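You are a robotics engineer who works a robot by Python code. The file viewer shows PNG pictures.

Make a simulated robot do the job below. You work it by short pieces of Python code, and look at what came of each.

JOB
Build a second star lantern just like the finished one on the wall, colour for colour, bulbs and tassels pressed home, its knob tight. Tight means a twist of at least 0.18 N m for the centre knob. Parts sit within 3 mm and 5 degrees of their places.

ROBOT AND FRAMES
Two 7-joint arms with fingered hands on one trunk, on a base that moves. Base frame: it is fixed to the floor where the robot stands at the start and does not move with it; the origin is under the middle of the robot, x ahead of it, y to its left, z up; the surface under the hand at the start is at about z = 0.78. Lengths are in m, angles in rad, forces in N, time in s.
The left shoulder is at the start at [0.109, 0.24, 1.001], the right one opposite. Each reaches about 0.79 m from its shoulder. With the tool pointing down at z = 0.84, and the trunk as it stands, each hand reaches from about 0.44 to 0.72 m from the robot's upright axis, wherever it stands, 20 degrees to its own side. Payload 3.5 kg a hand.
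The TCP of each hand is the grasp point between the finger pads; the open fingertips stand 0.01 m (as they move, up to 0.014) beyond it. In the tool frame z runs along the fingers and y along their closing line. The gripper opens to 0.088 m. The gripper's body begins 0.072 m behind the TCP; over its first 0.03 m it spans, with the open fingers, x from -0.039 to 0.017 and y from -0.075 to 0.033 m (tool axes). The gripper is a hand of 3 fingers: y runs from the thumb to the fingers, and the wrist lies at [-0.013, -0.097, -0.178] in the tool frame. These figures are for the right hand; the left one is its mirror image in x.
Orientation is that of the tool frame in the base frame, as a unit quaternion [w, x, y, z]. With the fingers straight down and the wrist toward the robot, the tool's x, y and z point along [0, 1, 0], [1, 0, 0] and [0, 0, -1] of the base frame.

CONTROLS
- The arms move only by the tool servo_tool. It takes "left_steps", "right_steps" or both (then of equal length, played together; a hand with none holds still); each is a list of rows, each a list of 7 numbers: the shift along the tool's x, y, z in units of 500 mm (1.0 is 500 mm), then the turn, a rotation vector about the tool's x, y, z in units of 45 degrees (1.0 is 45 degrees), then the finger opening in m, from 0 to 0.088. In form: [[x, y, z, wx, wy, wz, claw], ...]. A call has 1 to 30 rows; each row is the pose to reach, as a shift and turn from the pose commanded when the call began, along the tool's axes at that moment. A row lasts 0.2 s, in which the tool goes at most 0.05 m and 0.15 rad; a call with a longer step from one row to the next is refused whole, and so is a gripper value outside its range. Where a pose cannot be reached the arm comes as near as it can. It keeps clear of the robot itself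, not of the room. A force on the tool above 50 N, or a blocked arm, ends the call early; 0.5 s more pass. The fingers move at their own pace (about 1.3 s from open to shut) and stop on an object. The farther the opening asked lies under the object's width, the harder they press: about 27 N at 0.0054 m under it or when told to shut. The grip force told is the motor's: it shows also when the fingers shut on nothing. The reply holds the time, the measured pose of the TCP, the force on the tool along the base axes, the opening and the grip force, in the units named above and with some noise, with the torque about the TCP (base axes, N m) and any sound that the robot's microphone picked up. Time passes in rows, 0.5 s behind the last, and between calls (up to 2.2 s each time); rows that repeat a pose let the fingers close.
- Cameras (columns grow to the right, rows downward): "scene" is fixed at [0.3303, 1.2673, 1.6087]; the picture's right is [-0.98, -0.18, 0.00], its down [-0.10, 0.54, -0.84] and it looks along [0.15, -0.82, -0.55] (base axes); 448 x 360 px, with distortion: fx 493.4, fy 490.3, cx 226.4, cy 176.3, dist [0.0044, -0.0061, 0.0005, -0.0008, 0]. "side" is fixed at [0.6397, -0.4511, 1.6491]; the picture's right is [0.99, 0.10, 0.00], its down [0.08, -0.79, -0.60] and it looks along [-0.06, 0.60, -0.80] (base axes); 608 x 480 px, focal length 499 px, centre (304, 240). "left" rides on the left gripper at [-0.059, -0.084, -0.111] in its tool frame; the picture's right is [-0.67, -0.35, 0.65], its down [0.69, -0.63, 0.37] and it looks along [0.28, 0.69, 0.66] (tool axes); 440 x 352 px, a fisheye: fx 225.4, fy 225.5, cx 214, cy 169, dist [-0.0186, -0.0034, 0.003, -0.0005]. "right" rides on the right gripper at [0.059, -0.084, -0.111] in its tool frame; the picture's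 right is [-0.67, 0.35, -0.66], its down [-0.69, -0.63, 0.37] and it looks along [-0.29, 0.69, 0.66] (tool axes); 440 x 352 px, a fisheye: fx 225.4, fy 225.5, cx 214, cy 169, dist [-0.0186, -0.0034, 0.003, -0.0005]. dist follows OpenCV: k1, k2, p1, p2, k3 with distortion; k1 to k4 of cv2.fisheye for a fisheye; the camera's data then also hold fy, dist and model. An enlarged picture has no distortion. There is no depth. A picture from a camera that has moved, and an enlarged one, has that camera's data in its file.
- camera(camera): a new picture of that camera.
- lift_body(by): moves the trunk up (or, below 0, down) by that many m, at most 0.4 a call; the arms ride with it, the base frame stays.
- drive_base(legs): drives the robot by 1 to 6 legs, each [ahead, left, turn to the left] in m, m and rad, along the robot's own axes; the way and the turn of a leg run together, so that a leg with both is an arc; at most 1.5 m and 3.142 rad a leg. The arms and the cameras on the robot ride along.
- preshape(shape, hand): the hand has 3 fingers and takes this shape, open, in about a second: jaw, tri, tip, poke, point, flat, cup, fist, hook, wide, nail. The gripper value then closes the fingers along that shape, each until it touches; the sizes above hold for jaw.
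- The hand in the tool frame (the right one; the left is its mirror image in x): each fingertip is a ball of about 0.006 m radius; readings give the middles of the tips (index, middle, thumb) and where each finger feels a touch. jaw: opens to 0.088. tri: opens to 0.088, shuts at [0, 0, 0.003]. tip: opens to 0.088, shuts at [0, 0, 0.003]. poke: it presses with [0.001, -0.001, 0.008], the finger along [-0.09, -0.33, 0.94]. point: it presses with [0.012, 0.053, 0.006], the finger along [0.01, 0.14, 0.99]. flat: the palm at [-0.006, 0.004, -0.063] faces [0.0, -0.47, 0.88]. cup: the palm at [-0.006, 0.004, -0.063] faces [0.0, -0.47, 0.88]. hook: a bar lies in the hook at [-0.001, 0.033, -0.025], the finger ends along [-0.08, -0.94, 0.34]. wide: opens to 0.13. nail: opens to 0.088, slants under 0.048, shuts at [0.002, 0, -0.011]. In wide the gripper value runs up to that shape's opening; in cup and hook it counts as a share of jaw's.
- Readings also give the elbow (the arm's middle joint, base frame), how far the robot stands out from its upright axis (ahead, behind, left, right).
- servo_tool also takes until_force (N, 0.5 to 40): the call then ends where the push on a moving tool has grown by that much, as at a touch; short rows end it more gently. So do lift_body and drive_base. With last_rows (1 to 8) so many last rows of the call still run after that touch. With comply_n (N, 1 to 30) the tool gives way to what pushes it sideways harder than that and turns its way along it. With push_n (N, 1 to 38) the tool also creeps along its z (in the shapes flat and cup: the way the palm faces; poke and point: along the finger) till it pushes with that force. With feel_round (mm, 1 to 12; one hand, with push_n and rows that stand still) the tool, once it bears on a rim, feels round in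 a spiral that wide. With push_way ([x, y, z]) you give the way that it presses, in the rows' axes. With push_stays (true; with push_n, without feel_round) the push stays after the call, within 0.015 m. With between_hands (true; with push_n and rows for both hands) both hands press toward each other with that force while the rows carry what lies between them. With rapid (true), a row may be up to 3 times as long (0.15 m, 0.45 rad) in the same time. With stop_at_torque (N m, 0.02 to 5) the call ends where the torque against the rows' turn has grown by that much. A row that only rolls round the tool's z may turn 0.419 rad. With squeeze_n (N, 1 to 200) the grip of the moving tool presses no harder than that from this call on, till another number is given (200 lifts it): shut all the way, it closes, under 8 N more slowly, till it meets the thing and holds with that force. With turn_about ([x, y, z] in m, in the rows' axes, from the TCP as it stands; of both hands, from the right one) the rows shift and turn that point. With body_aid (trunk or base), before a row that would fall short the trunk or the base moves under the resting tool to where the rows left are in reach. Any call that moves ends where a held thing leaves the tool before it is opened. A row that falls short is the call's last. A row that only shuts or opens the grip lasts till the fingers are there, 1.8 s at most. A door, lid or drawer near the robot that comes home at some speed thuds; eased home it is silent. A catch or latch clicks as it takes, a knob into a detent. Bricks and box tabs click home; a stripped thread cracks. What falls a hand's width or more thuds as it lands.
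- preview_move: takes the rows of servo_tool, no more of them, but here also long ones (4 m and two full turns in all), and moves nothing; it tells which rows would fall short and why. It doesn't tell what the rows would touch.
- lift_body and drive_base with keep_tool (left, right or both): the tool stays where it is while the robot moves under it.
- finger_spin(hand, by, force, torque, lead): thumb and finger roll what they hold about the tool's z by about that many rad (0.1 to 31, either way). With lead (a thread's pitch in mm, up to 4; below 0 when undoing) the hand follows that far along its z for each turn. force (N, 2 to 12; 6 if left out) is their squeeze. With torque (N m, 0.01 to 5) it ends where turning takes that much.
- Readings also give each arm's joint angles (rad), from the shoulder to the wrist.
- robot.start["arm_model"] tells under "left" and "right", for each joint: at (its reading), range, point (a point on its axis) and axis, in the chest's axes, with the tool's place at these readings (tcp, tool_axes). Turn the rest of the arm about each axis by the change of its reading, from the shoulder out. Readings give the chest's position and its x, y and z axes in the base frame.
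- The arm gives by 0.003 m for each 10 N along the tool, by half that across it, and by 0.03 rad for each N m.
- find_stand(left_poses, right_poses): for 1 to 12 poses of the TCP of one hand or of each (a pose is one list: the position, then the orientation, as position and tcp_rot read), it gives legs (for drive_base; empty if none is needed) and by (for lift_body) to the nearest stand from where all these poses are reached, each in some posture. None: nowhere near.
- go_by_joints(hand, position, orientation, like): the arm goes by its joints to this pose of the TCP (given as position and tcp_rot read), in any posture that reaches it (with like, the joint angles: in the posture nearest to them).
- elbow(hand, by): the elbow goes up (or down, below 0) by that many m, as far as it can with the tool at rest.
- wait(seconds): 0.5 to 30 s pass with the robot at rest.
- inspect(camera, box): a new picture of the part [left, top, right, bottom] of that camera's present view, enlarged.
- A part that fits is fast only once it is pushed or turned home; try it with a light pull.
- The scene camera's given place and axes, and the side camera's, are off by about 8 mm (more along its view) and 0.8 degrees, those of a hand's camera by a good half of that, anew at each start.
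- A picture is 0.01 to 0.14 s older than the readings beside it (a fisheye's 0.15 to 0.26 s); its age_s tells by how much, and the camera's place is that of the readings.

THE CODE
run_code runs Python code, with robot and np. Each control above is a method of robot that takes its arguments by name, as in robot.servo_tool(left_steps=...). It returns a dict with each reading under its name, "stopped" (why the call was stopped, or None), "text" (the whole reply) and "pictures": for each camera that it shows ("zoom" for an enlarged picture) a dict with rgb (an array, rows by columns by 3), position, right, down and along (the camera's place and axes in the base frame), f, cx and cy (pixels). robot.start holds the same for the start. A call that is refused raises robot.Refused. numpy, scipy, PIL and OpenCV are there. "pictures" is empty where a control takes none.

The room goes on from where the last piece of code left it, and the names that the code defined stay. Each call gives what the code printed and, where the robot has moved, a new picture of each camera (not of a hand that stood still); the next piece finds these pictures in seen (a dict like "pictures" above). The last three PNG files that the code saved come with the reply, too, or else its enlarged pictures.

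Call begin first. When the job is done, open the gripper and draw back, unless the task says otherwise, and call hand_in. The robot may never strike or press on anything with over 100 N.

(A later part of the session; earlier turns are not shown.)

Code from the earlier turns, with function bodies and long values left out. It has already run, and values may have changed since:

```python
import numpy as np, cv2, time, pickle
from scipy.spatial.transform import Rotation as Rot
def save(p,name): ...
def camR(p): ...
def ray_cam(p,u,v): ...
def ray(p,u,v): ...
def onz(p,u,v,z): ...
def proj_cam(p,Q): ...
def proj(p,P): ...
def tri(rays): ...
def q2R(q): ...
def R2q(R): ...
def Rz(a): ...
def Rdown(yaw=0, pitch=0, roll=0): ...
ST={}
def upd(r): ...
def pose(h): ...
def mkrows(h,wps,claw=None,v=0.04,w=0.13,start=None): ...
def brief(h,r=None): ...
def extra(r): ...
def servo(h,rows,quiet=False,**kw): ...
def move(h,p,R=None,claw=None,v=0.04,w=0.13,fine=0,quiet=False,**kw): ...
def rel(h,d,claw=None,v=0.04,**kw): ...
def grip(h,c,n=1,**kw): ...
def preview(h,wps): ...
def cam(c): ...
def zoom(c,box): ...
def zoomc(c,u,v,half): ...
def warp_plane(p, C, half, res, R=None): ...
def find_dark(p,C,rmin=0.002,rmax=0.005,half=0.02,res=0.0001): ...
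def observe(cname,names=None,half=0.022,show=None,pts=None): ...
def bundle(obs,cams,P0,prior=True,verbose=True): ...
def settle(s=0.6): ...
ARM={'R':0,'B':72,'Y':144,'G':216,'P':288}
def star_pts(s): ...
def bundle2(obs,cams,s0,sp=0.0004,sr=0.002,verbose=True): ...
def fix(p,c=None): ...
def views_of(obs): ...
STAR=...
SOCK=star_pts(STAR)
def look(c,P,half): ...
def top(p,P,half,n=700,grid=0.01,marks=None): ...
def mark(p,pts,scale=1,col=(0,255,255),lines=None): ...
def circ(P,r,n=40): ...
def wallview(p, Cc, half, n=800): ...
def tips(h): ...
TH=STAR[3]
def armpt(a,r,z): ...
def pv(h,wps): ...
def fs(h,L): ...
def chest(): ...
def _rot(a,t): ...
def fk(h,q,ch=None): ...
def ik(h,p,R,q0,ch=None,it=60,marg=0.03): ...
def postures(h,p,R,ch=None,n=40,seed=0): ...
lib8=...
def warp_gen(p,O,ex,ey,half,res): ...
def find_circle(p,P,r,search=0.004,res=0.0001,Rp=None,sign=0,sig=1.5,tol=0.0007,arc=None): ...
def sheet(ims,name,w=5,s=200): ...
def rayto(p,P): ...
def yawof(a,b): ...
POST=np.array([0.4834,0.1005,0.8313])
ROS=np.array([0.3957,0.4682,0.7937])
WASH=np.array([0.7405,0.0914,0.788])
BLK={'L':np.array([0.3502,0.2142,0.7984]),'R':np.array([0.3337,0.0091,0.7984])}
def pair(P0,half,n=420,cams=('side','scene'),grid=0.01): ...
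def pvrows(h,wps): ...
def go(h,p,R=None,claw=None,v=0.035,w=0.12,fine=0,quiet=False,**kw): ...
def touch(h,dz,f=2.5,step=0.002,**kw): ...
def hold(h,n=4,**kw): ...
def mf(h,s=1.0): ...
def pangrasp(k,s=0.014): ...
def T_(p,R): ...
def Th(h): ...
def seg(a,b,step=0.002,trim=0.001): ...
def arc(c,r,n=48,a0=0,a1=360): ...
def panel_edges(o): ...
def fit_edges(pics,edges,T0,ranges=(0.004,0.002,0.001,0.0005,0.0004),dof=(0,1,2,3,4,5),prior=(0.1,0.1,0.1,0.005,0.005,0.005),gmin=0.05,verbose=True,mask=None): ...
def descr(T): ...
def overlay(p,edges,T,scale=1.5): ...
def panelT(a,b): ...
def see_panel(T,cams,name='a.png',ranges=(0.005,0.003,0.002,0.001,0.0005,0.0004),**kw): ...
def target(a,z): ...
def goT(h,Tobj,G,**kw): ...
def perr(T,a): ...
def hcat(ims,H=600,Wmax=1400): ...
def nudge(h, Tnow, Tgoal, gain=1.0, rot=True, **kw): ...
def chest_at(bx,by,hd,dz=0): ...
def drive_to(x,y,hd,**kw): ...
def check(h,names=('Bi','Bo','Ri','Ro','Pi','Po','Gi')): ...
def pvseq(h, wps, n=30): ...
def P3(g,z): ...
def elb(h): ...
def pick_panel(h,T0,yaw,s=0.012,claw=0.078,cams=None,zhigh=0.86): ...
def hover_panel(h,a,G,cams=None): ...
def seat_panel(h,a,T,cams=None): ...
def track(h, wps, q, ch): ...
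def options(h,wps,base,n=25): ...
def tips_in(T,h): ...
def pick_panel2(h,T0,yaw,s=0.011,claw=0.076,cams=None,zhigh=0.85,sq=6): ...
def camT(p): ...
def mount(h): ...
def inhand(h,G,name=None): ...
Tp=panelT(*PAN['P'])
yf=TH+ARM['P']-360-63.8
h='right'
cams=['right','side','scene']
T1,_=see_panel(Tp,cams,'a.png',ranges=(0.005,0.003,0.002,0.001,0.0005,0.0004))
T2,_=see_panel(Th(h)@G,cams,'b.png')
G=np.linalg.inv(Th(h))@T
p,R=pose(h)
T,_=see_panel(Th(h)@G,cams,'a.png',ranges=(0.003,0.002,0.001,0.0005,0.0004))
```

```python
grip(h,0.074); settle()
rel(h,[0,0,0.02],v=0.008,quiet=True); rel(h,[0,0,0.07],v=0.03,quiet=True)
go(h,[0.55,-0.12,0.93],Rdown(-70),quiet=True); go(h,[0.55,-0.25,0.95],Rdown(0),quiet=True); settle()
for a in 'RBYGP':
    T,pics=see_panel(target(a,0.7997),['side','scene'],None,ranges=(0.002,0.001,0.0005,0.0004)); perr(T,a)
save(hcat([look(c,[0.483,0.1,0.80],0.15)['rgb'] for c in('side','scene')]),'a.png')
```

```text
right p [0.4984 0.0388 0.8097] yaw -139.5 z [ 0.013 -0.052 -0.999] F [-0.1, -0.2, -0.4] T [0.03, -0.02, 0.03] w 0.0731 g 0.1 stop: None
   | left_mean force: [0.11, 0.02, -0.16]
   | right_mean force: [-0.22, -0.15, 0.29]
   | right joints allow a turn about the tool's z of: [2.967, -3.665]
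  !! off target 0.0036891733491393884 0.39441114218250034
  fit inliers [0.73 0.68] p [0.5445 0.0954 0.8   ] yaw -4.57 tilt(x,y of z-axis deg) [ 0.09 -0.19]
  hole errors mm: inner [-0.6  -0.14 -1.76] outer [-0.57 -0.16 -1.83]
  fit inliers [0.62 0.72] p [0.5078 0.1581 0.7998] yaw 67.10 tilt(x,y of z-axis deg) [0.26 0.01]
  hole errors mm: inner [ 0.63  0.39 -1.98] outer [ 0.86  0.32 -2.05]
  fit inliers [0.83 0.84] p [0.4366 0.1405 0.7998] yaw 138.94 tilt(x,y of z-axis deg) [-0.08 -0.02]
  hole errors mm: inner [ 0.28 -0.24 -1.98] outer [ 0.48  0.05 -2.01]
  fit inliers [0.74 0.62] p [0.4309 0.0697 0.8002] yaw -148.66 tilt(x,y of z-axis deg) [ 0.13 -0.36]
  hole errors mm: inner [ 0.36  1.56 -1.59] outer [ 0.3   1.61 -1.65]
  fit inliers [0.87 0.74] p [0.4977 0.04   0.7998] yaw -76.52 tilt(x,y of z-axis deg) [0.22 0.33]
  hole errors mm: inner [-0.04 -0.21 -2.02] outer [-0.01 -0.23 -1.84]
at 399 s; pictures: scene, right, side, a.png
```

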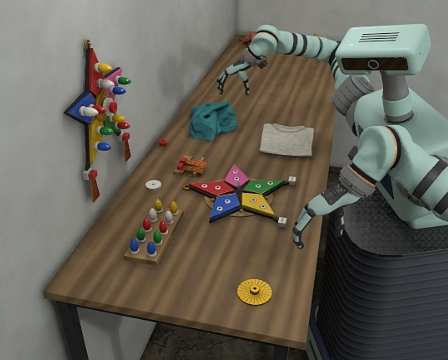

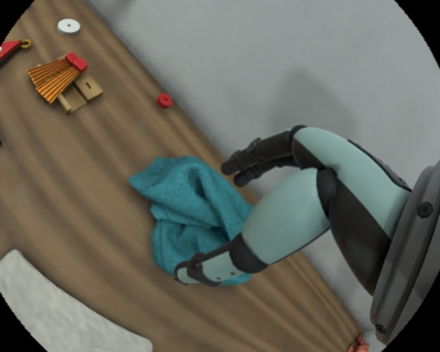

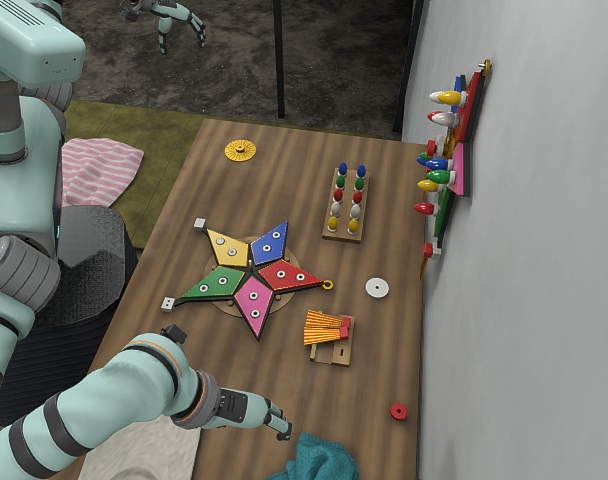

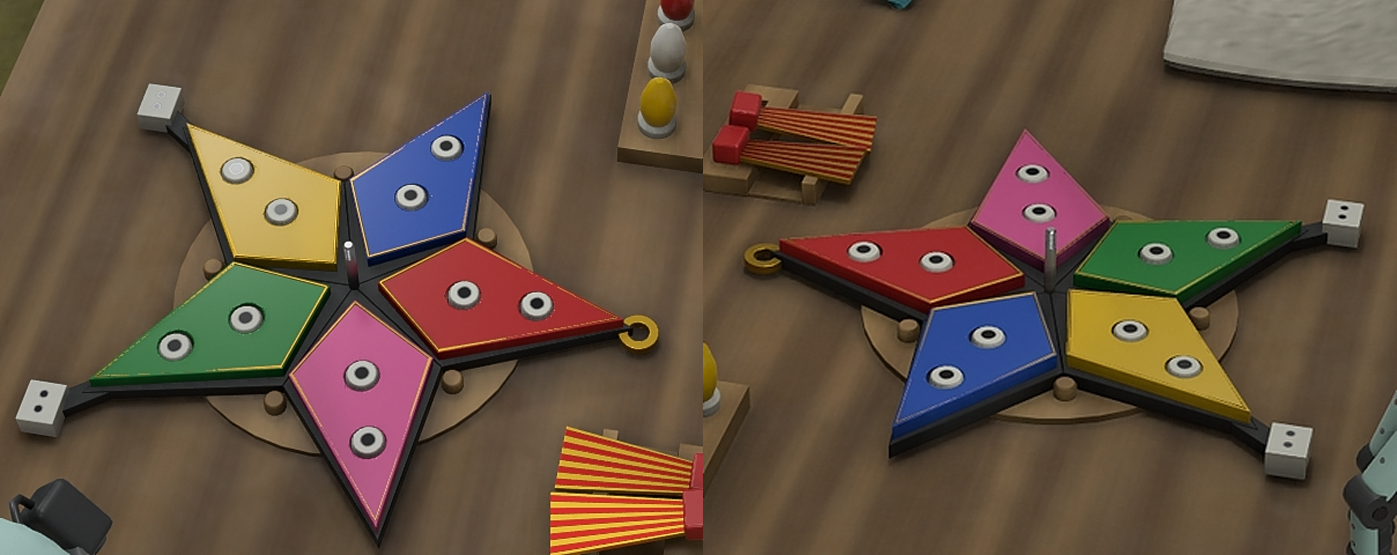

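```python
def remeasure(names=None):
    out={}
    for k in names or SOCK:
        rs=[]
        for c in('side','scene'):
            z=look(c,SOCK[k],0.012); Q,r_,q,im=find_circle(z,SOCK[k],0.0037,search=0.003,res=0.0001,sign=1,sig=2)
            if q>0.6: rs.append(Q)
        if rs: out[k]=np.mean(rs,0); print(k,[((Q-SOCK[k])[:2]*1000).round(2) for Q in rs])
    return out
M=remeasure()
for yw in(-10,-30,-50):
    print(yw,pvseq('left',[(P3(ROS,0.88),Rdown(yw)),(P3(ROS,0.793),Rdown(yw)),(P3(ROS,0.86),Rdown(yw)),(P3(POST,0.86),Rdown(yw)),(P3(POST,0.81),Rdown(yw))]))
print(ST['left_joint angles'],ST['left_elbow'])
```

```text
<string>:24: RuntimeWarning: invalid value encountered in sqrt
-10 (16 rows) every row is in reach
-30 (16 rows) every row is in reach
-50 (17 rows) every row is in reach
[2.63, 2.079, -1.684, 2.351, 2.194, -1.866, 1.548] [-0.0557, 0.6178, 1.0918]
at 399 s; pictures: scene, side, 1201_zoom.png, 1203_zoom.png, 1205_zoom.png
```

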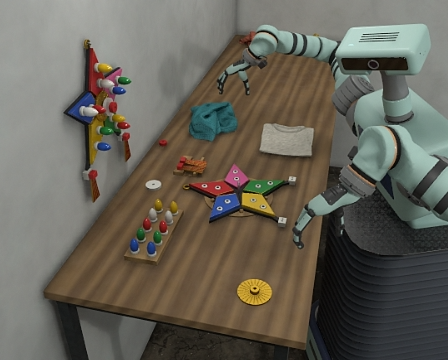

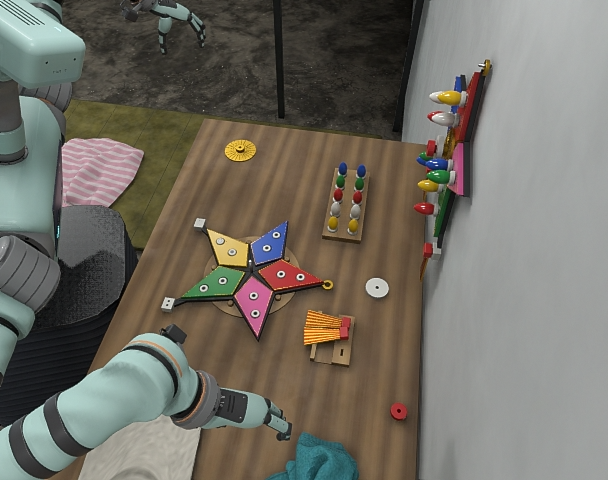

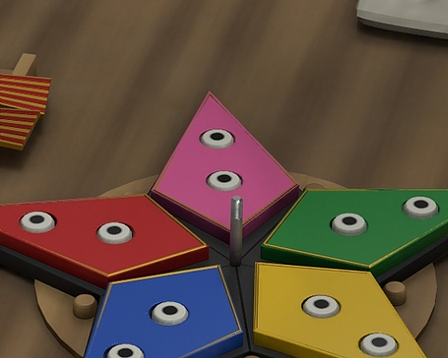

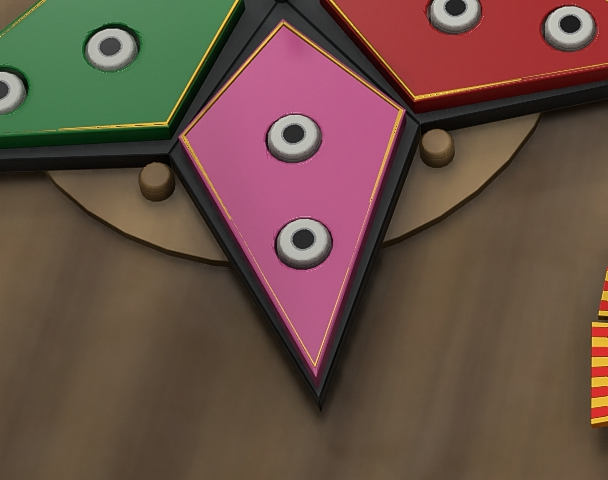

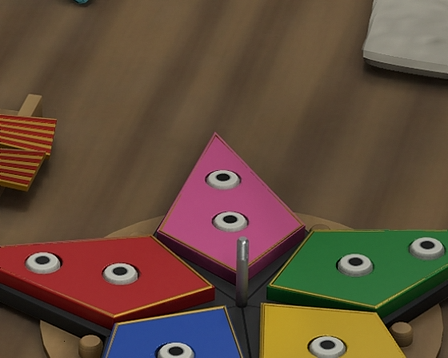

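```python
lib8=lib8.replace("np.sqrt(cv2.blur(G[i],(3,3))[v-s:v+s+1,u-s:u+s+1])","np.sqrt(np.abs(cv2.blur(G[i],(3,3))[v-s:v+s+1,u-s:u+s+1]))"); exec(lib8)
M=remeasure()
h='left'; yr=-20
go(h,P3(ROS,0.88),Rdown(yr),claw=0.045,quiet=True); elb(h)
go(h,P3(ROS,0.81),Rdown(yr),v=0.02,fine=1); settle(); print(tips(h)-ROS)
save(hcat([mark(look(c,ROS,0.045),list(tips(h))+[ROS]) for c in ('side','scene','left')]),'a.png')
```

```text
Ri [array([0.02, 0.41]), array([0.07, 0.4 ])]
Ro [array([0. , 0.4]), array([0.04, 0.34])]
Bi [array([0.02, 0.38]), array([0.06, 0.37])]
Bo [array([0.05, 0.39]), array([0.14, 0.52])]
Yi [array([0.05, 0.42]), array([0.02, 0.32])]
Yo [array([0.06, 0.41]), array([0.1, 0.6])]
Gi [array([-0.01,  0.46]), array([-0.03,  0.37])]
Go [array([-0.  ,  0.47]), array([-0.03,  0.39])]
Pi [array([-0.01,  0.41]), array([-0.02,  0.5 ])]
Po [array([-0.02,  0.39]), array([-0.02,  0.41])]
  elbow [0.0488, 0.6228, 1.1299] q [2.307, 1.691, -2.009, 2.175, 1.85, -0.771, 0.459]
left p [0.3947 0.4688 0.8098] yaw -19.8 z [ 0.  0. -1.] F [0.0, 0.8, 0.2] T [0.02, 0.03, 0.03] w 0.0452 g 0.2 stop: None
   | left joints allow a turn about the tool's z of: [0.0, 0.0]
[[ 0.0242 -0.0138  0.0128]
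 [ 0.0283 -0.0002  0.0132]
 [-0.0286  0.0096  0.0128]]
at 403 s; pictures: scene, left, side, a.png
```

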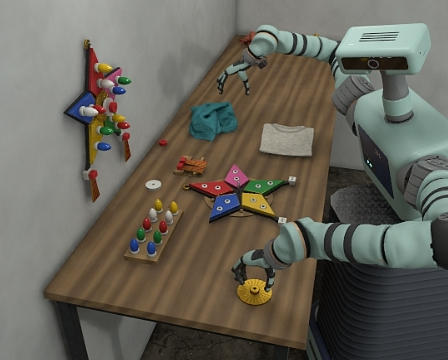

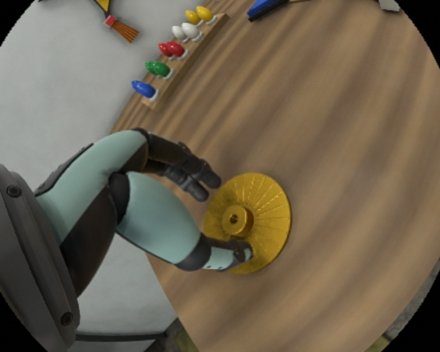

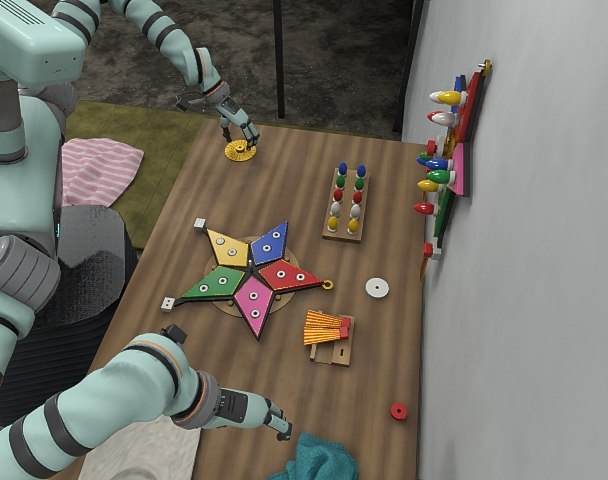

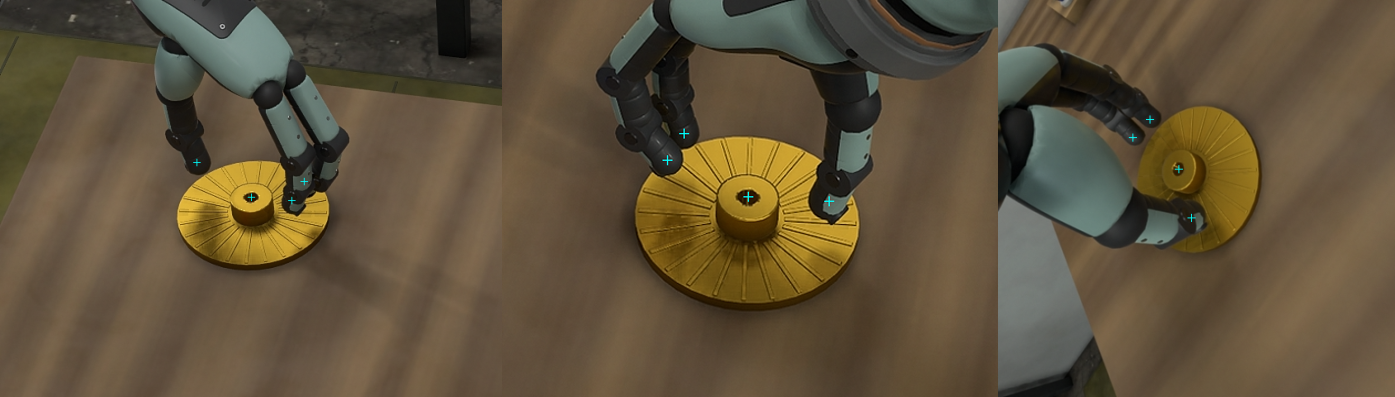

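```python
STAR[1]+=0.0004; SOCK=star_pts(STAR); POST[1]+=0.0004
for k in BLK: BLK[k][1]+=0.0004
def ros_edges(o):
    a=np.degrees(np.arctan2(o[1],o[0]))
    return np.vstack([arc([0,0,0],0.0106,40),arc([0,0,-0.0098],0.0381,90),arc([0,0,-0.0137],0.0381,30,a-70,a+70)])
def see(T,edges,cams,half,name='a.png',off=(0,0,0),ranges=(0.003,0.002,0.001,0.0005,0.0004),**kw):
    c=T[:3,3]+T[:3,:3]@np.array(off); pics=[look(k,c,half) for k in cams]
    Tn,Q=fit_edges(pics,edges,T,ranges=ranges,**kw)
    if name: save(hcat([overlay(p,edges,Tn) for p in pics]),name)
    return Tn,pics
RD=(0,1,3,4,5)
Tr,_=see(T_(ROS,np.eye(3)),ros_edges,['left','side','scene'],0.04,None,dof=RD)
Rr=Rdown(yr); g=ROS-Rr[:,0]*0.0015
go(h,P3(g,0.802),Rr,claw=0.036,v=0.01,fine=1,quiet=True)
touch(h,0.012,f=2,step=0.0015); print(tips(h)-ROS)
rel(h,[0,0,0.0008],quiet=True)
grip(h,0.0,squeeze_n=7); hold(h,2); print(tips(h)-ROS)
Tr,_=see(Tr,ros_edges,['left','side','scene'],0.04,'a.png',dof=RD); G=np.linalg.inv(Th(h))@Tr
rel(h,[0,0,0.015],v=0.004); settle()
Tr,_=see(Th(h)@G,ros_edges,['left','side','scene'],0.04,'b.png',dof=RD); G=np.linalg.inv(Th(h))@Tr; print(tips_in(Tr,h).round(1))
```

```text
fit inliers [0.58 0.48 0.22] p [0.3952 0.4682 0.7934] yaw -0.00 tilt(x,y of z-axis deg) [-0.11 -1.36]
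left p [0.3952 0.4663 0.7942] yaw -19.6 z [ 0.  0. -1.] F [-0.7, 0.9, 1.5] T [-0.04, 0.0, 0.0] w 0.036 g 0.0 stop: stopped in row 8 (left hand): the force on the tool changed by as much as was asked; the commanded pose now lies on the row's line, as far along as the tool got
   | left_touch: [[-0.0073, 0.0252, 0.0103], -, -]
   | left joints allow a turn about the tool's z of: [0.0, 0.0]
   | stopped in row 8 (left hand): the force on the tool changed by as much as was asked; the commanded pose now lies on the row's line, as far along as the tool got
[[ 0.0197 -0.0149 -0.0017]
 [ 0.0246 -0.0013 -0.0024]
 [-0.0235  0.0063 -0.0024]]
left p [0.3973 0.468  0.7955] yaw -19.6 z [-0.003  0.    -1.   ] F [-0.3, -0.6, 0.2] T [-0.01, 0.01, 0.03] w 0.0153 g 3.1 stop: None
   | left_mean force: [-0.04, -0.21, 0.12]
   | left_touch: [[-0.0031, 0.0077, 0.0044], [0.0043, 0.0077, 0.0031], [0.0003, -0.0111, 0.0033]]
   | right_mean force: [0.09, -0.18, 0.06]
   | left joints allow a turn about the tool's z of: [0.0, 0.0]
left p [0.3973 0.468  0.7956] yaw -19.6 z [ 0.  0. -1.] F [0.7, 0.2, 0.7] T [-0.05, 0.01, 0.01] w 0.0143 g 5.6 stop: None
   | left_mean force: [0.29, 0.04, 0.14]
   | left_touch: [[-0.0028, 0.0081, 0.004], [0.007, 0.0086, 0.0027], [0.0007, -0.0114, 0.0021]]
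   | right_mean force: [-0.16, -0.37, 0.12]
   | left joints allow a turn about the tool's z of: [0.0, 0.0]
[[ 0.0101 -0.0095 -0.002 ]
 [ 0.0153  0.0048 -0.0014]
 [-0.013   0.0051 -0.001 ]]
  fit inliers [0.41 0.39 0.42] p [0.3956 0.4691 0.7932] yaw -0.04 tilt(x,y of z-axis deg) [2.59 0.28]
left p [0.3955 0.4674 0.8091] yaw -19.6 z [ 0.  0. -1.] F [-0.1, 0.0, -0.2] T [0.02, 0.02, -0.03] w 0.0139 g 6.1 stop: None
   | left_touch: [[-0.0035, 0.0092, 0.0043], [0.0064, 0.0083, 0.003], [0.0005, -0.0107, 0.0033]]
   | left joints allow a turn about the tool's z of: [0.0, 0.0]
  fit inliers [0.44 0.38 0.41] p [0.3956 0.4686 0.8071] yaw 0.06 tilt(x,y of z-axis deg) [ 2.45 -1.94]
[[  8.4 -10.5  -1.5]
 [ 13.6   3.8  -1.1]
 [-15.6   2.9  -2.6]]
at 410 s; pictures: scene, left, side, a.png, b.png
```

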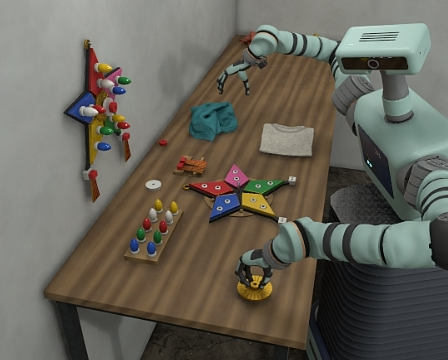

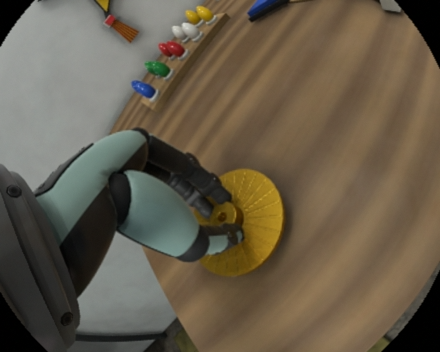

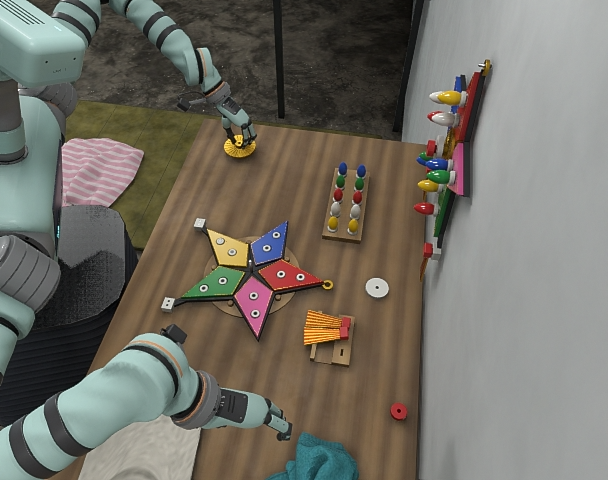

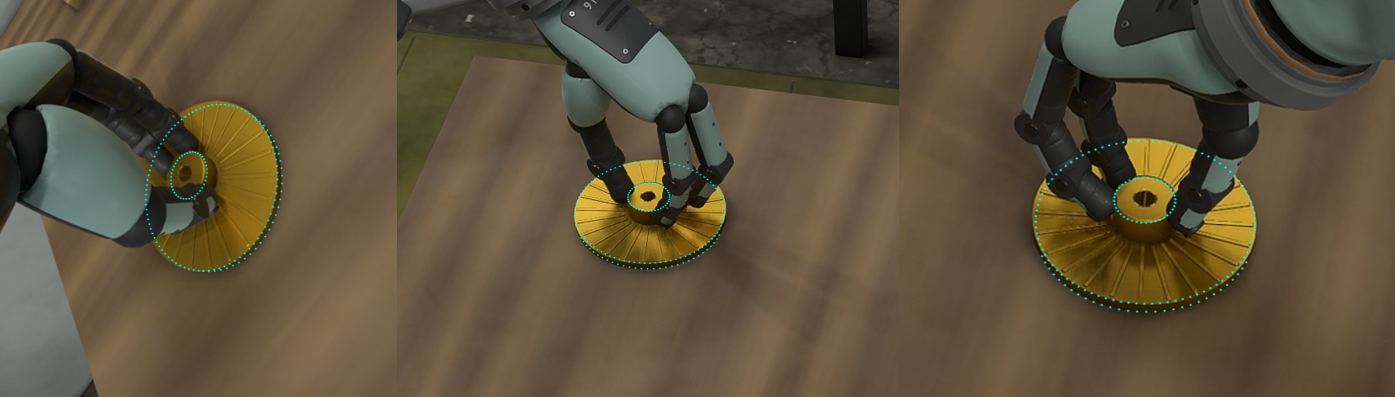

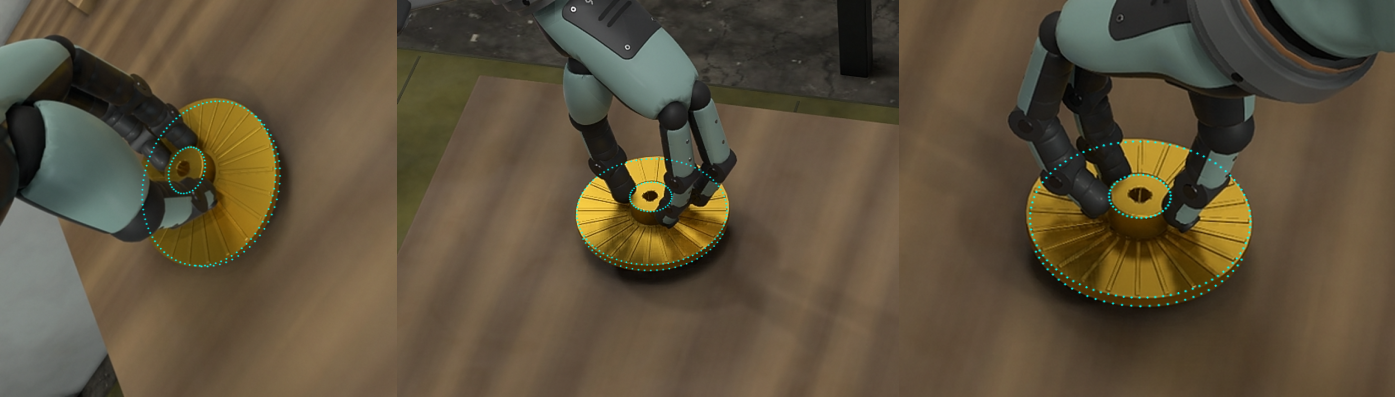

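```python
pics=[look(k,Tr[:3,3]-[0,0,0.008],0.04) for k in ('left','side','scene')]
def mk_ros(Rd,rh,zt):
    def f(o):
        a=np.degrees(np.arctan2(o[1],o[0]))
        return np.vstack([arc([0,0,0],rh,24,a+80,a+280),arc([0,0,zt],Rd,50,a+90,a+270),arc([0,0,-0.014],Rd,50,a-85,a+85)])
    return f
for Rd in (0.038,0.0385,0.039):
    for zt in(-0.0096,-0.0103):
        print(Rd,zt,end=''); T,Q=fit_edges(pics[1:],mk_ros(Rd,0.011,zt),Tr,ranges=(0.002,0.001,0.0005,0.0004),dof=RD)
save(hcat([p['rgb'] for p in pics[1:]]),'a.png')
```

```text
0.038 -0.0096  fit inliers [0.37 0.56] p [0.3953 0.4684 0.8069] yaw 0.05 tilt(x,y of z-axis deg) [ 1.83 -1.73]
0.038 -0.0103  fit inliers [0.44 0.52] p [0.3952 0.4685 0.8069] yaw 0.07 tilt(x,y of z-axis deg) [ 2.64 -2.12]
0.0385 -0.0096  fit inliers [0.5  0.58] p [0.3954 0.4684 0.8073] yaw 0.07 tilt(x,y of z-axis deg) [ 0.85 -2.2 ]
0.0385 -0.0103  fit inliers [0.5 0.6] p [0.3954 0.4682 0.8073] yaw 0.05 tilt(x,y of z-axis deg) [ 0.87 -1.62]
0.039 -0.0096  fit inliers [0.58 0.58] p [0.3956 0.4684 0.8078] yaw 0.07 tilt(x,y of z-axis deg) [-0.22 -2.32]
0.039 -0.0103  fit inliers [0.69 0.73] p [0.3956 0.4685 0.8079] yaw 0.07 tilt(x,y of z-axis deg) [ 0.18 -2.53]
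at 410 s; pictures: a.png
```

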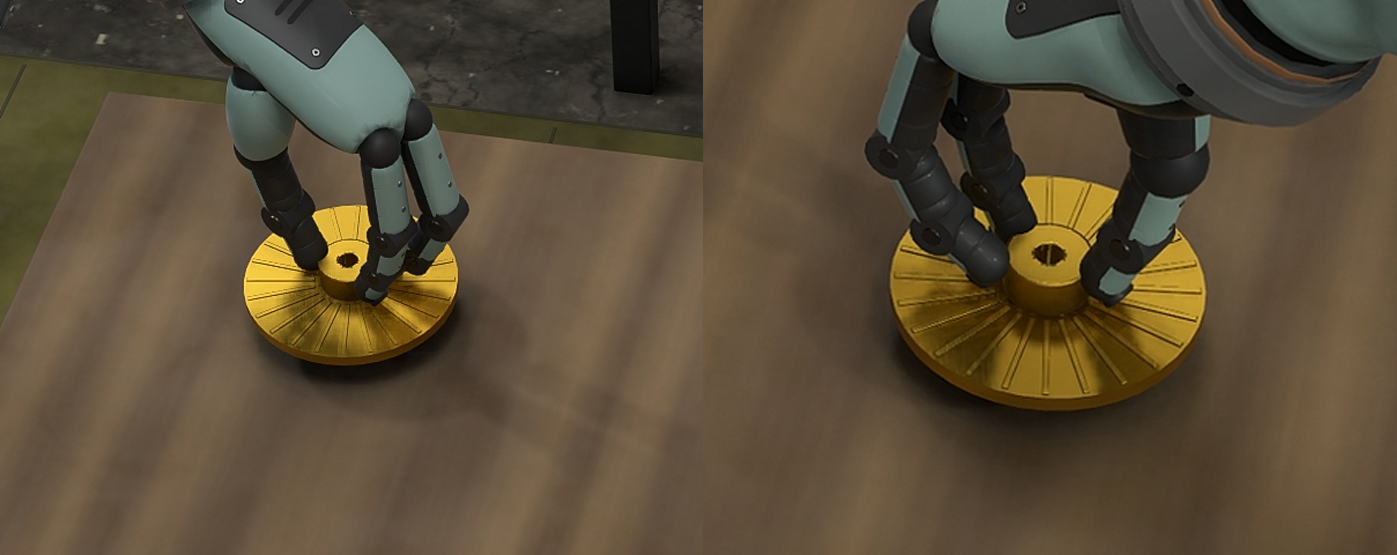

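```python
ros_edges=mk_ros(0.039,0.011,-0.0101)
def level(T,p):
    r,_=Rot.align_vectors([[0,0,1]],[T[:3,2]]); return T_(p,r.as_matrix()@T[:3,:3])
Tr,Q=fit_edges(pics,ros_edges,T,ranges=(0.002,0.001,0.0005,0.0004),dof=RD); G=np.linalg.inv(Th(h))@Tr
Rl=level(Tr,Tr[:3,3])[:3,:3]
goT(h,T_([0.44,0.27,0.825],Rl),G,v=0.015); elb(h)
goT(h,T_([0.475,0.155,0.853],Rl),G,v=0.012,quiet=True)
goT(h,T_(P3(POST,0.853),Rl),G,v=0.012); settle(); elb(h)
def align(h,G,edges,goal,cams,half,tol=0.0007,n=4,zoff=0.0,name='a.png',gain=0.7,dof=RD,Rgoal=None,off=(0,0,0)):
    # bring the point zoff along the object's axis over goal; goal[2] is the height of the object's origin
    for i in range(n+1):
        T,_=see(Th(h)@G,edges,cams,half,name,dof=dof,off=off); G=np.linalg.inv(Th(h))@T
        e=T[:3,3]+zoff*T[:3,2]-goal-[0,0,zoff]; tl=np.degrees(np.linalg.norm(T[:2,2])); print('   err mm',(e*1000).round(2),'tilt %.1f'%tl)
        if i==n or (np.linalg.norm(e[:2])<tol and abs(e[2])<0.0025 and tl<1.5): break
        nudge(h,T,level(T,goal) if Rgoal is None else T_(goal,Rgoal),gain=gain); settle()
    return T,G
Tr,G=align(h,G,ros_edges,P3(POST,0.8495),['left','side','scene'],0.042,zoff=-0.014,off=(0,0,-0.008))
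```

```text
fit inliers [0.27 0.69 0.68] p [0.3956 0.4685 0.8079] yaw 0.07 tilt(x,y of z-axis deg) [ 0.01 -2.54]
left p [0.4406 0.2682 0.8276] yaw -20.0 z [-0.004 -0.037 -0.999] F [0.1, 0.0, -0.4] T [0.04, 0.0, 0.0] w 0.0149 g 5.2 stop: None
   | left_touch: [[-0.0029, 0.0078, 0.0035], [0.0063, 0.0075, 0.0026], [0.0, -0.0112, 0.0025]]
   | left joints allow a turn about the tool's z of: [0.349, -2.094]
  elbow [0.2222, 0.5497, 1.1262] q [2.138, 1.049, -1.813, 2.204, 1.243, -0.878, 1.511]
left p [0.4836 0.0989 0.8537] yaw -19.5 z [-0.001 -0.04  -0.999] F [-0.4, 0.3, 0.4] T [0.01, 0.01, 0.03] w 0.0137 g 5.1 stop: None
   | left_touch: [[-0.0027, 0.008, 0.0022], [0.0058, 0.0073, 0.0031], [-0.0015, -0.0111, 0.0029]]
   | left joints allow a turn about the tool's z of: [2.269, -0.873]
  elbow [0.3071, 0.4041, 1.1439] q [2.278, 0.504, -1.712, 1.824, 1.457, -1.004, 1.691]
  fit inliers [0.53 0.35 0.35] p [0.4824 0.1015 0.8516] yaw 0.16 tilt(x,y of z-axis deg) [0.32 1.78]
   err mm [-1.04  0.16  2.09] tilt 1.8
  fit inliers [0.22 0.73 0.71] p [0.4823 0.1    0.8503] yaw 0.07 tilt(x,y of z-axis deg) [-1.2   0.37]
   err mm [-0.82 -0.94  0.8 ] tilt 1.3
  fit inliers [0.35 0.69 0.6 ] p [0.4837 0.1009 0.8496] yaw 0.15 tilt(x,y of z-axis deg) [0.78 1.32]
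   err mm [ 0.07 -0.34  0.06] tilt 1.5
  fit inliers [0.46 0.72 0.58] p [0.4836 0.1007 0.8498] yaw 0.07 tilt(x,y of z-axis deg) [0.37 0.67]
   err mm [ 0.16 -0.35  0.31] tilt 0.8
at 422 s; pictures: scene, left, side, a.png
```

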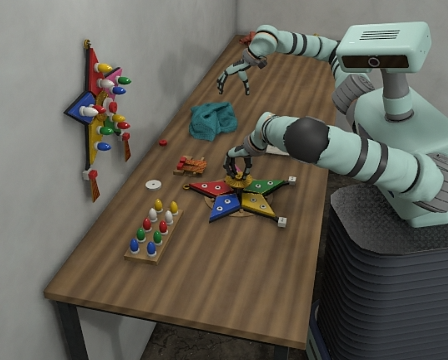

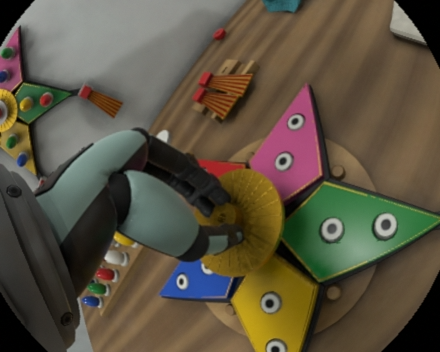

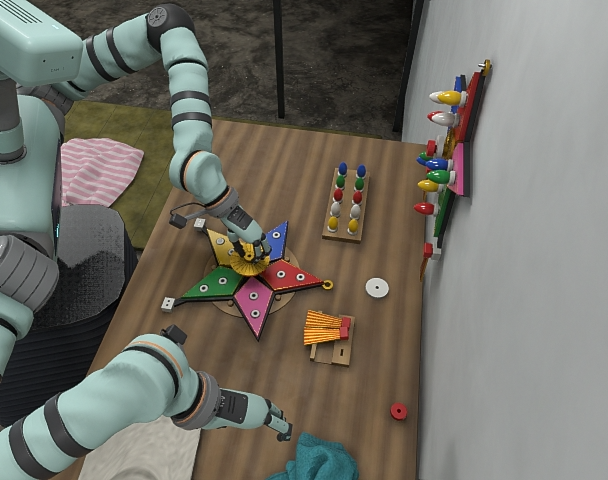

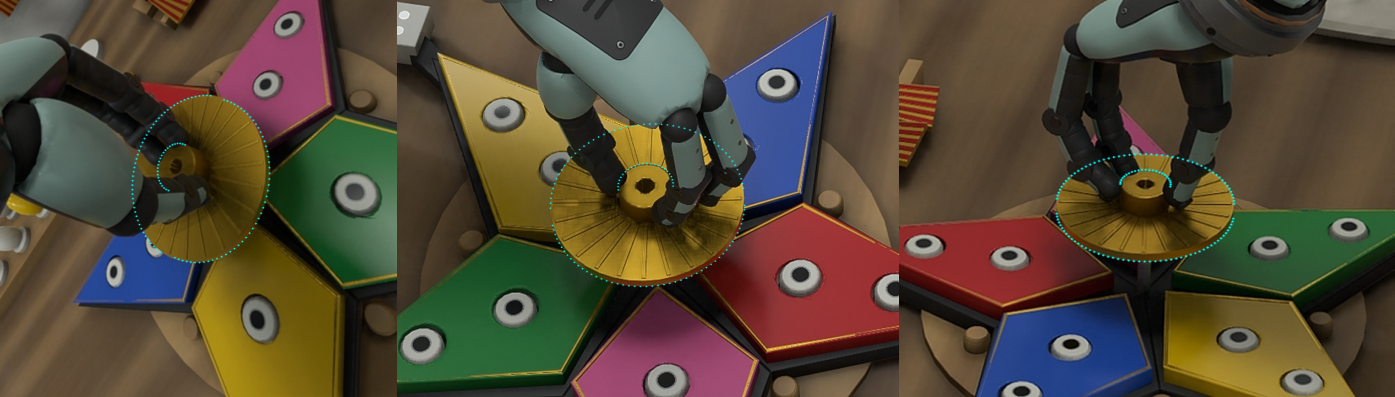

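```python
touch(h,0.038,f=2.5,step=0.0015); settle()
Tr,_=see(Th(h)@G,ros_edges,['left','side','scene'],0.042,'a.png',dof=RD,off=(0,0,-0.008)); print((Tr[:3,3]-POST)*1000)
```

```text
left p [0.4843 0.0979 0.8169] yaw -19.6 z [ 0.001 -0.004 -1.   ] F [-0.9, 0.5, 0.3] T [-0.01, 0.01, -0.01] w 0.0135 g 6.1 stop: stopped in row 26 (left hand): the force on the tool changed by as much as was asked; the commanded pose now lies on the row's line, as far along as the tool got
   | left_touch: [[-0.0032, 0.0082, 0.0028], [0.0069, 0.0079, 0.0036], [-0.0004, -0.0119, 0.0032]]
   | left joints allow a turn about the tool's z of: [2.269, -0.698]
   | stopped in row 26 (left hand): the force on the tool changed by as much as was asked; the commanded pose now lies on the row's line, as far along as the tool got
  fit inliers [0.48 0.56 0.35] p [0.484  0.1015 0.8174] yaw 0.08 tilt(x,y of z-axis deg) [ 0.07 -2.31]
[  0.5572   0.5645 -13.9038]
at 428 s; pictures: scene, left, side, a.png
```

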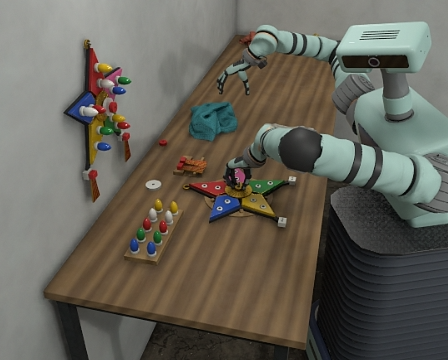

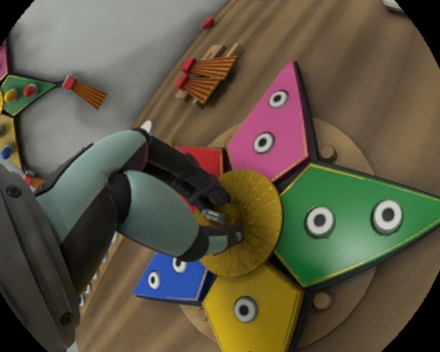

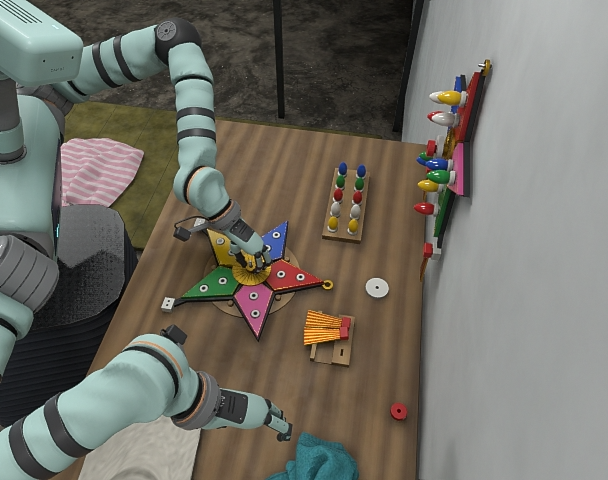

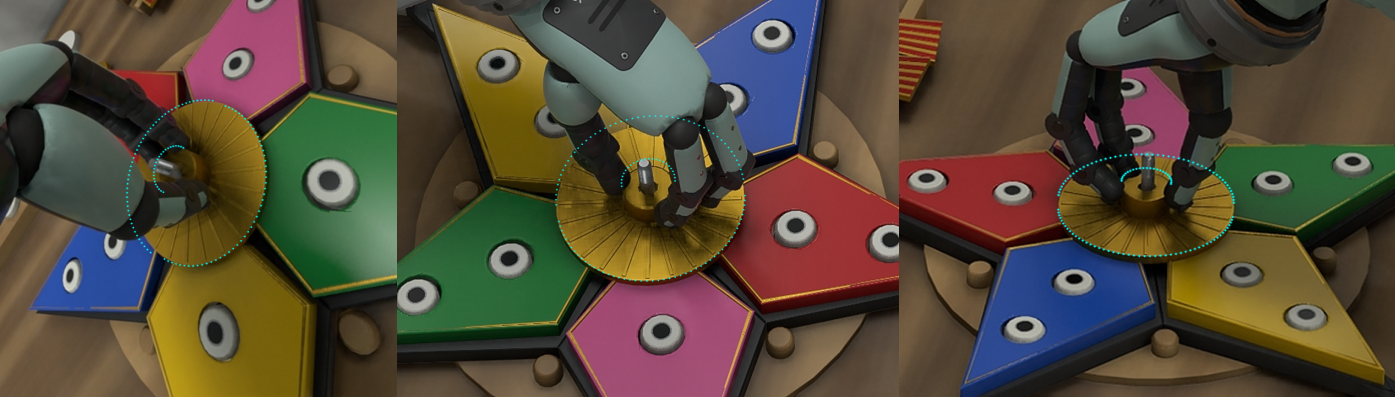

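```python
grip(h,0.036); rel(h,[0,0,0.03],v=0.008,quiet=True); rel(h,[0,0,0.06],v=0.03,quiet=True)
go(h,[0.40,0.45,1.0],Rdown(0),quiet=True); settle()
Tr,_=see(T_(P3(POST,0.814),np.eye(3)),ros_edges,['side','scene'],0.042,'a.png',dof=RD,off=(0,0,-0.008)); print((Tr[:3,3]-POST)*1000)
def disc_edges(R_,t,rh):
    def f(o):
        a=np.degrees(np.arctan2(o[1],o[0]))
        return np.vstack([arc([0,0,0],rh,24),arc([0,0,0],R_,80),arc([0,0,-t],R_,36,a-80,a+80)])
    return f
wash_edges=disc_edges(0.023,0.008,0.0036)
Tw,_=see(T_(WASH,np.eye(3)),wash_edges,['side','scene'],0.03,'b.png',dof=RD)
for yw in (20,0,-20,-40):
    print(yw,pvseq('right',[(P3(WASH,0.86)-[0.06,0.05,0],Rdown(yw)),(P3(WASH,0.83),Rdown(yw)),(P3(WASH,0.79),Rdown(yw)),(P3(WASH,0.83),Rdown(yw)),(P3(POST,0.85),Rdown(yw)),(P3(POST,0.82),Rdown(yw))]))
```

```text
left p [0.4843 0.0978 0.8169] yaw -19.6 z [ 0.001 -0.004 -1.   ] F [0.2, 0.1, -0.3] T [0.01, -0.01, 0.04] w 0.0347 g 0.1 stop: None
   | left_mean force: [-0.21, -0.08, 0.01]
   | right_mean force: [0.11, -0.02, -0.01]
   | left joints allow a turn about the tool's z of: [2.269, -0.698]
  !! off target 0.0036152454965049986 0.39701517022579935
  fit inliers [0.88 0.64] p [0.484  0.1011 0.8139] yaw -0.00 tilt(x,y of z-axis deg) [-0.15 -0.02]
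[  0.5674   0.2301 -17.4135]
  fit inliers [1.   0.96] p [0.7405 0.0914 0.788 ] yaw 0.00 tilt(x,y of z-axis deg) [ 0.11 -0.04]
20 (16 rows) every row is in reach
0 (16 rows) every row is in reach
-20 (16 rows) every row is in reach
-40 (16 rows) every row is in reach
at 435 s; pictures: scene, left, side, a.png, b.png
```

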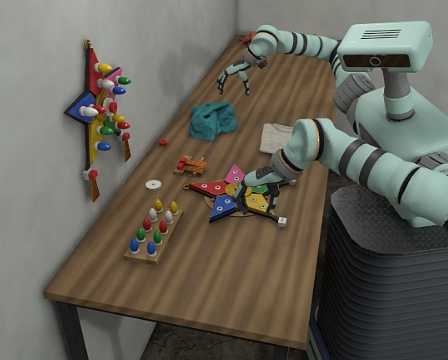

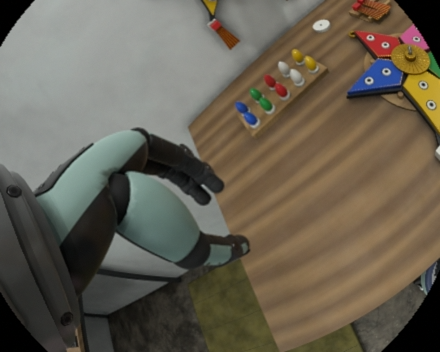

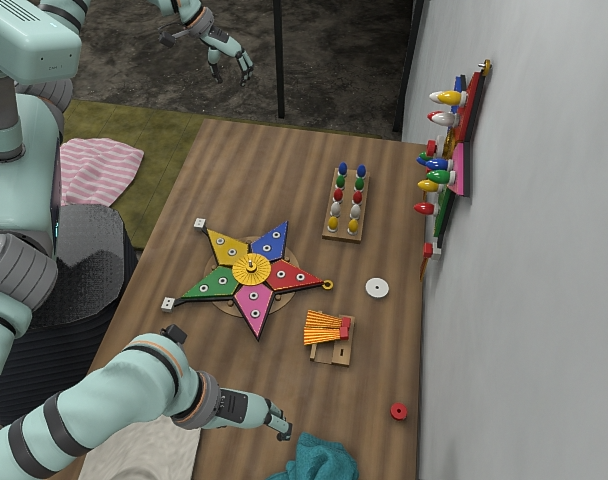

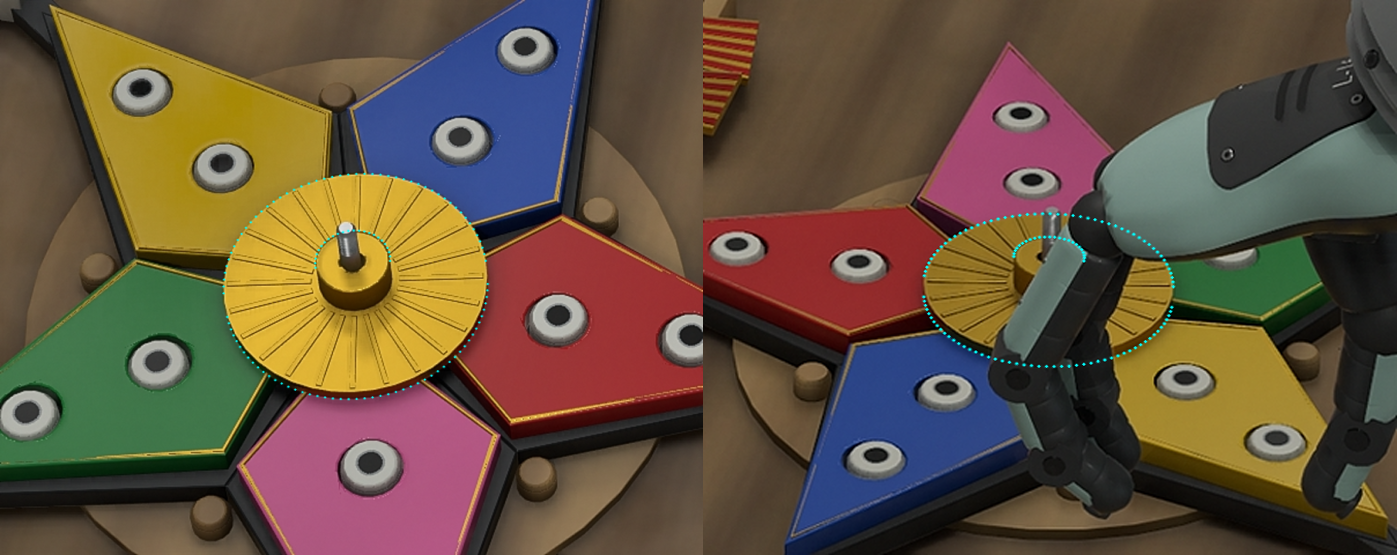

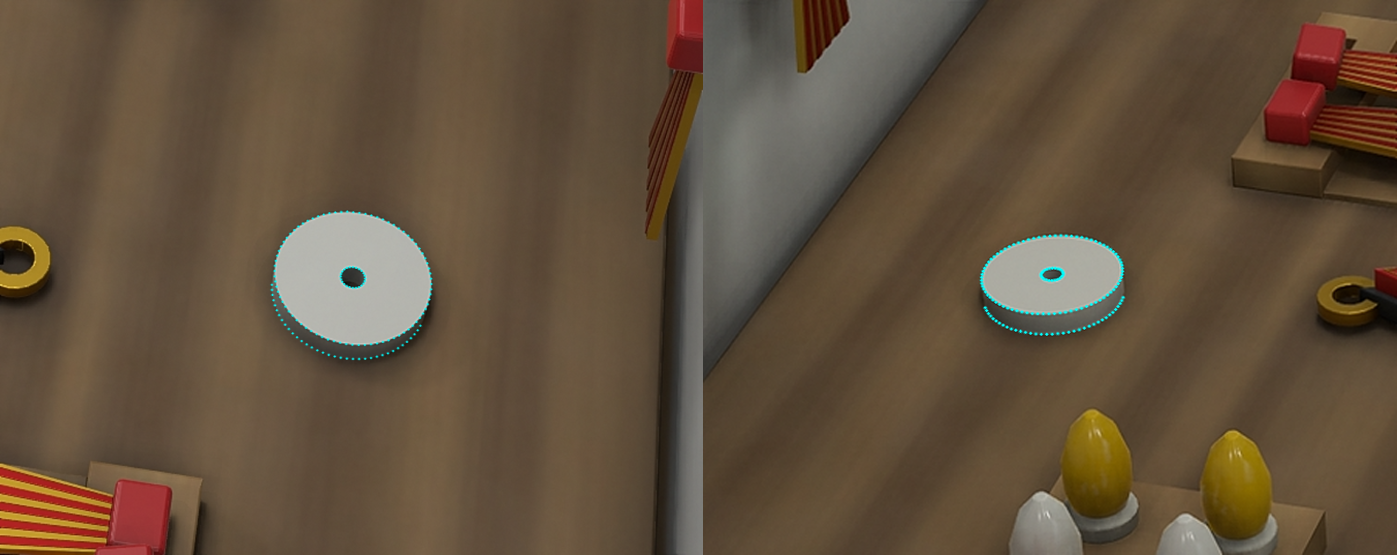

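```python
go('left',[0.27,0.55,1.02],Rdown(25),quiet=True)
h='right'; yw=10; Rw=Rdown(yw); g=WASH+Rw[:,0]*0.0015; cams=['right','side','scene']
go(h,P3(WASH,0.87)-[0.07,0.03,0],Rw,claw=0.06,quiet=True); elb(h)
go(h,P3(g,0.815),Rw,v=0.02,quiet=True)
go(h,P3(g,0.802),Rw,v=0.01,fine=1,quiet=True); elb(h)
touch(h,0.016,f=2.5,step=0.0015); print(tips_in(Tw,h).round(1))
assert pose(h)[0][2]<0.7925
grip(h,0.02,squeeze_n=2,quiet=True); hold(h,2); hold(h,6,push_n=4); grip(h,0.02,3,squeeze_n=7); print(tips_in(Tw,h).round(1))
T,_=see(Tw,wash_edges,cams,0.035,'a.png',dof=RD); G=np.linalg.inv(Th(h))@T
rel(h,[0,0,0.012],v=0.003); settle()
T,_=see(Th(h)@G,wash_edges,cams,0.035,'b.png',dof=RD); G=np.linalg.inv(Th(h))@T; print(tips_in(T,h).round(1))
```

```text
!! off target 0.0037603191353926513 0.09178679042832916
  !! off target 0.003234192325759156 0.13949101716021833
  elbow [0.4378, -0.2034, 1.142] q [2.215, 1.223, -1.955, 1.758, -2.161, 1.087, -2.133]
  !! off target 0.00338383238179108 0.13949101716021833
  elbow [0.4716, -0.1448, 1.0892] q [2.0, 0.988, -1.902, 1.353, -2.077, 0.916, -2.208]
right p [0.7412 0.0919 0.7904] yaw 10.1 z [-0.002  0.004 -1.   ] F [0.0, 0.2, 0.9] T [-0.01, -0.06, 0.03] w 0.0613 g 0.1 stop: stopped in row 11 (right hand): the force on the tool changed by as much as was asked; the commanded pose now lies on the row's line, as far along as the tool got
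   | right_touch: [-, [-0.008, 0.036, 0.0093], -]
   | right joints allow a turn about the tool's z of: [1.396, -0.349]
   | stopped in row 11 (right hand): the force on the tool changed by as much as was asked; the commanded pose now lies on the row's line, as far along as the tool got
[[ 35.   12.4  -1.8]
 [ 38.5  -1.   -0.6]
 [-36.   -6.2  -0.8]]
right p [0.7411 0.0923 0.7908] yaw 10.1 z [-0.003  0.005 -1.   ] F [-0.2, -0.8, 2.5] T [0.03, -0.03, -0.06] w 0.0386 g 1.8 stop: None
   | left_mean force: [-0.06, -0.08, -0.04]
   | right_mean force: [0.08, -0.54, 1.92]
   | right_touch: [[0.0058, 0.0242, 0.0068], [-0.0071, 0.0202, 0.0059], [-0.0022, -0.024, 0.003]]
   | right joints allow a turn about the tool's z of: [1.396, -0.349]
right p [0.7412 0.0922 0.7908] yaw 10.1 z [-0.003  0.005 -1.   ] F [0.3, -0.1, 4.1] T [-0.01, -0.1, -0.01] w 0.0386 g 2.2 stop: None
   | left_mean force: [-0.08, 0.16, -0.06]
   | right_mean force: [0.06, -0.02, 3.69]
   | right_touch: [[0.006, 0.0244, 0.0076], [-0.0079, 0.0212, 0.0072], [-0.0019, -0.0233, 0.0026]]
   | right joints allow a turn about the tool's z of: [1.396, -0.349]
right p [0.7412 0.0926 0.7897] yaw 10.1 z [-0.003  0.005 -1.   ] F [0.4, 0.5, 3.4] T [0.02, -0.06, -0.01] w 0.0377 g 7.2 stop: None
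   | left_mean force: [0.09, 0.2, -0.06]
   | right_mean force: [0.3, 0.44, 2.85]
   | right_touch: [[0.0042, 0.0233, 0.0064], [-0.0071, 0.0191, 0.0025], [-0.0009, -0.0228, 0.0029]]
   | right joints allow a turn about the tool's z of: [1.396, -0.349]
[[ 23.5  10.7  -1.7]
 [ 26.9  -3.6  -1.6]
 [-25.8  -2.3  -0.4]]
  fit inliers [0.36 0.92 0.81] p [0.7409 0.0915 0.7885] yaw 0.00 tilt(x,y of z-axis deg) [ 0.66 -0.04]
right p [0.7419 0.0912 0.8001] yaw 10.1 z [-0.003  0.005 -1.   ] F [0.3, 0.4, 0.6] T [-0.01, -0.01, 0.0] w 0.0372 g 6.5 stop: None
   | right_touch: [[0.0029, 0.0213, 0.0029], [-0.0083, 0.0187, 0.0031], [-0.0011, -0.0235, 0.0021]]
   | right joints allow a turn about the tool's z of: [1.396, -0.349]
  fit inliers [0.25 0.91 0.89] p [0.7407 0.0902 0.799 ] yaw -0.00 tilt(x,y of z-axis deg) [0.5 0.3]
[[ 24.   10.5  -1.9]
 [ 25.3  -3.4  -1.5]
 [-25.8  -4.3  -0.8]]
at 450 s; pictures: scene, right, left, side, a.png, b.png
```

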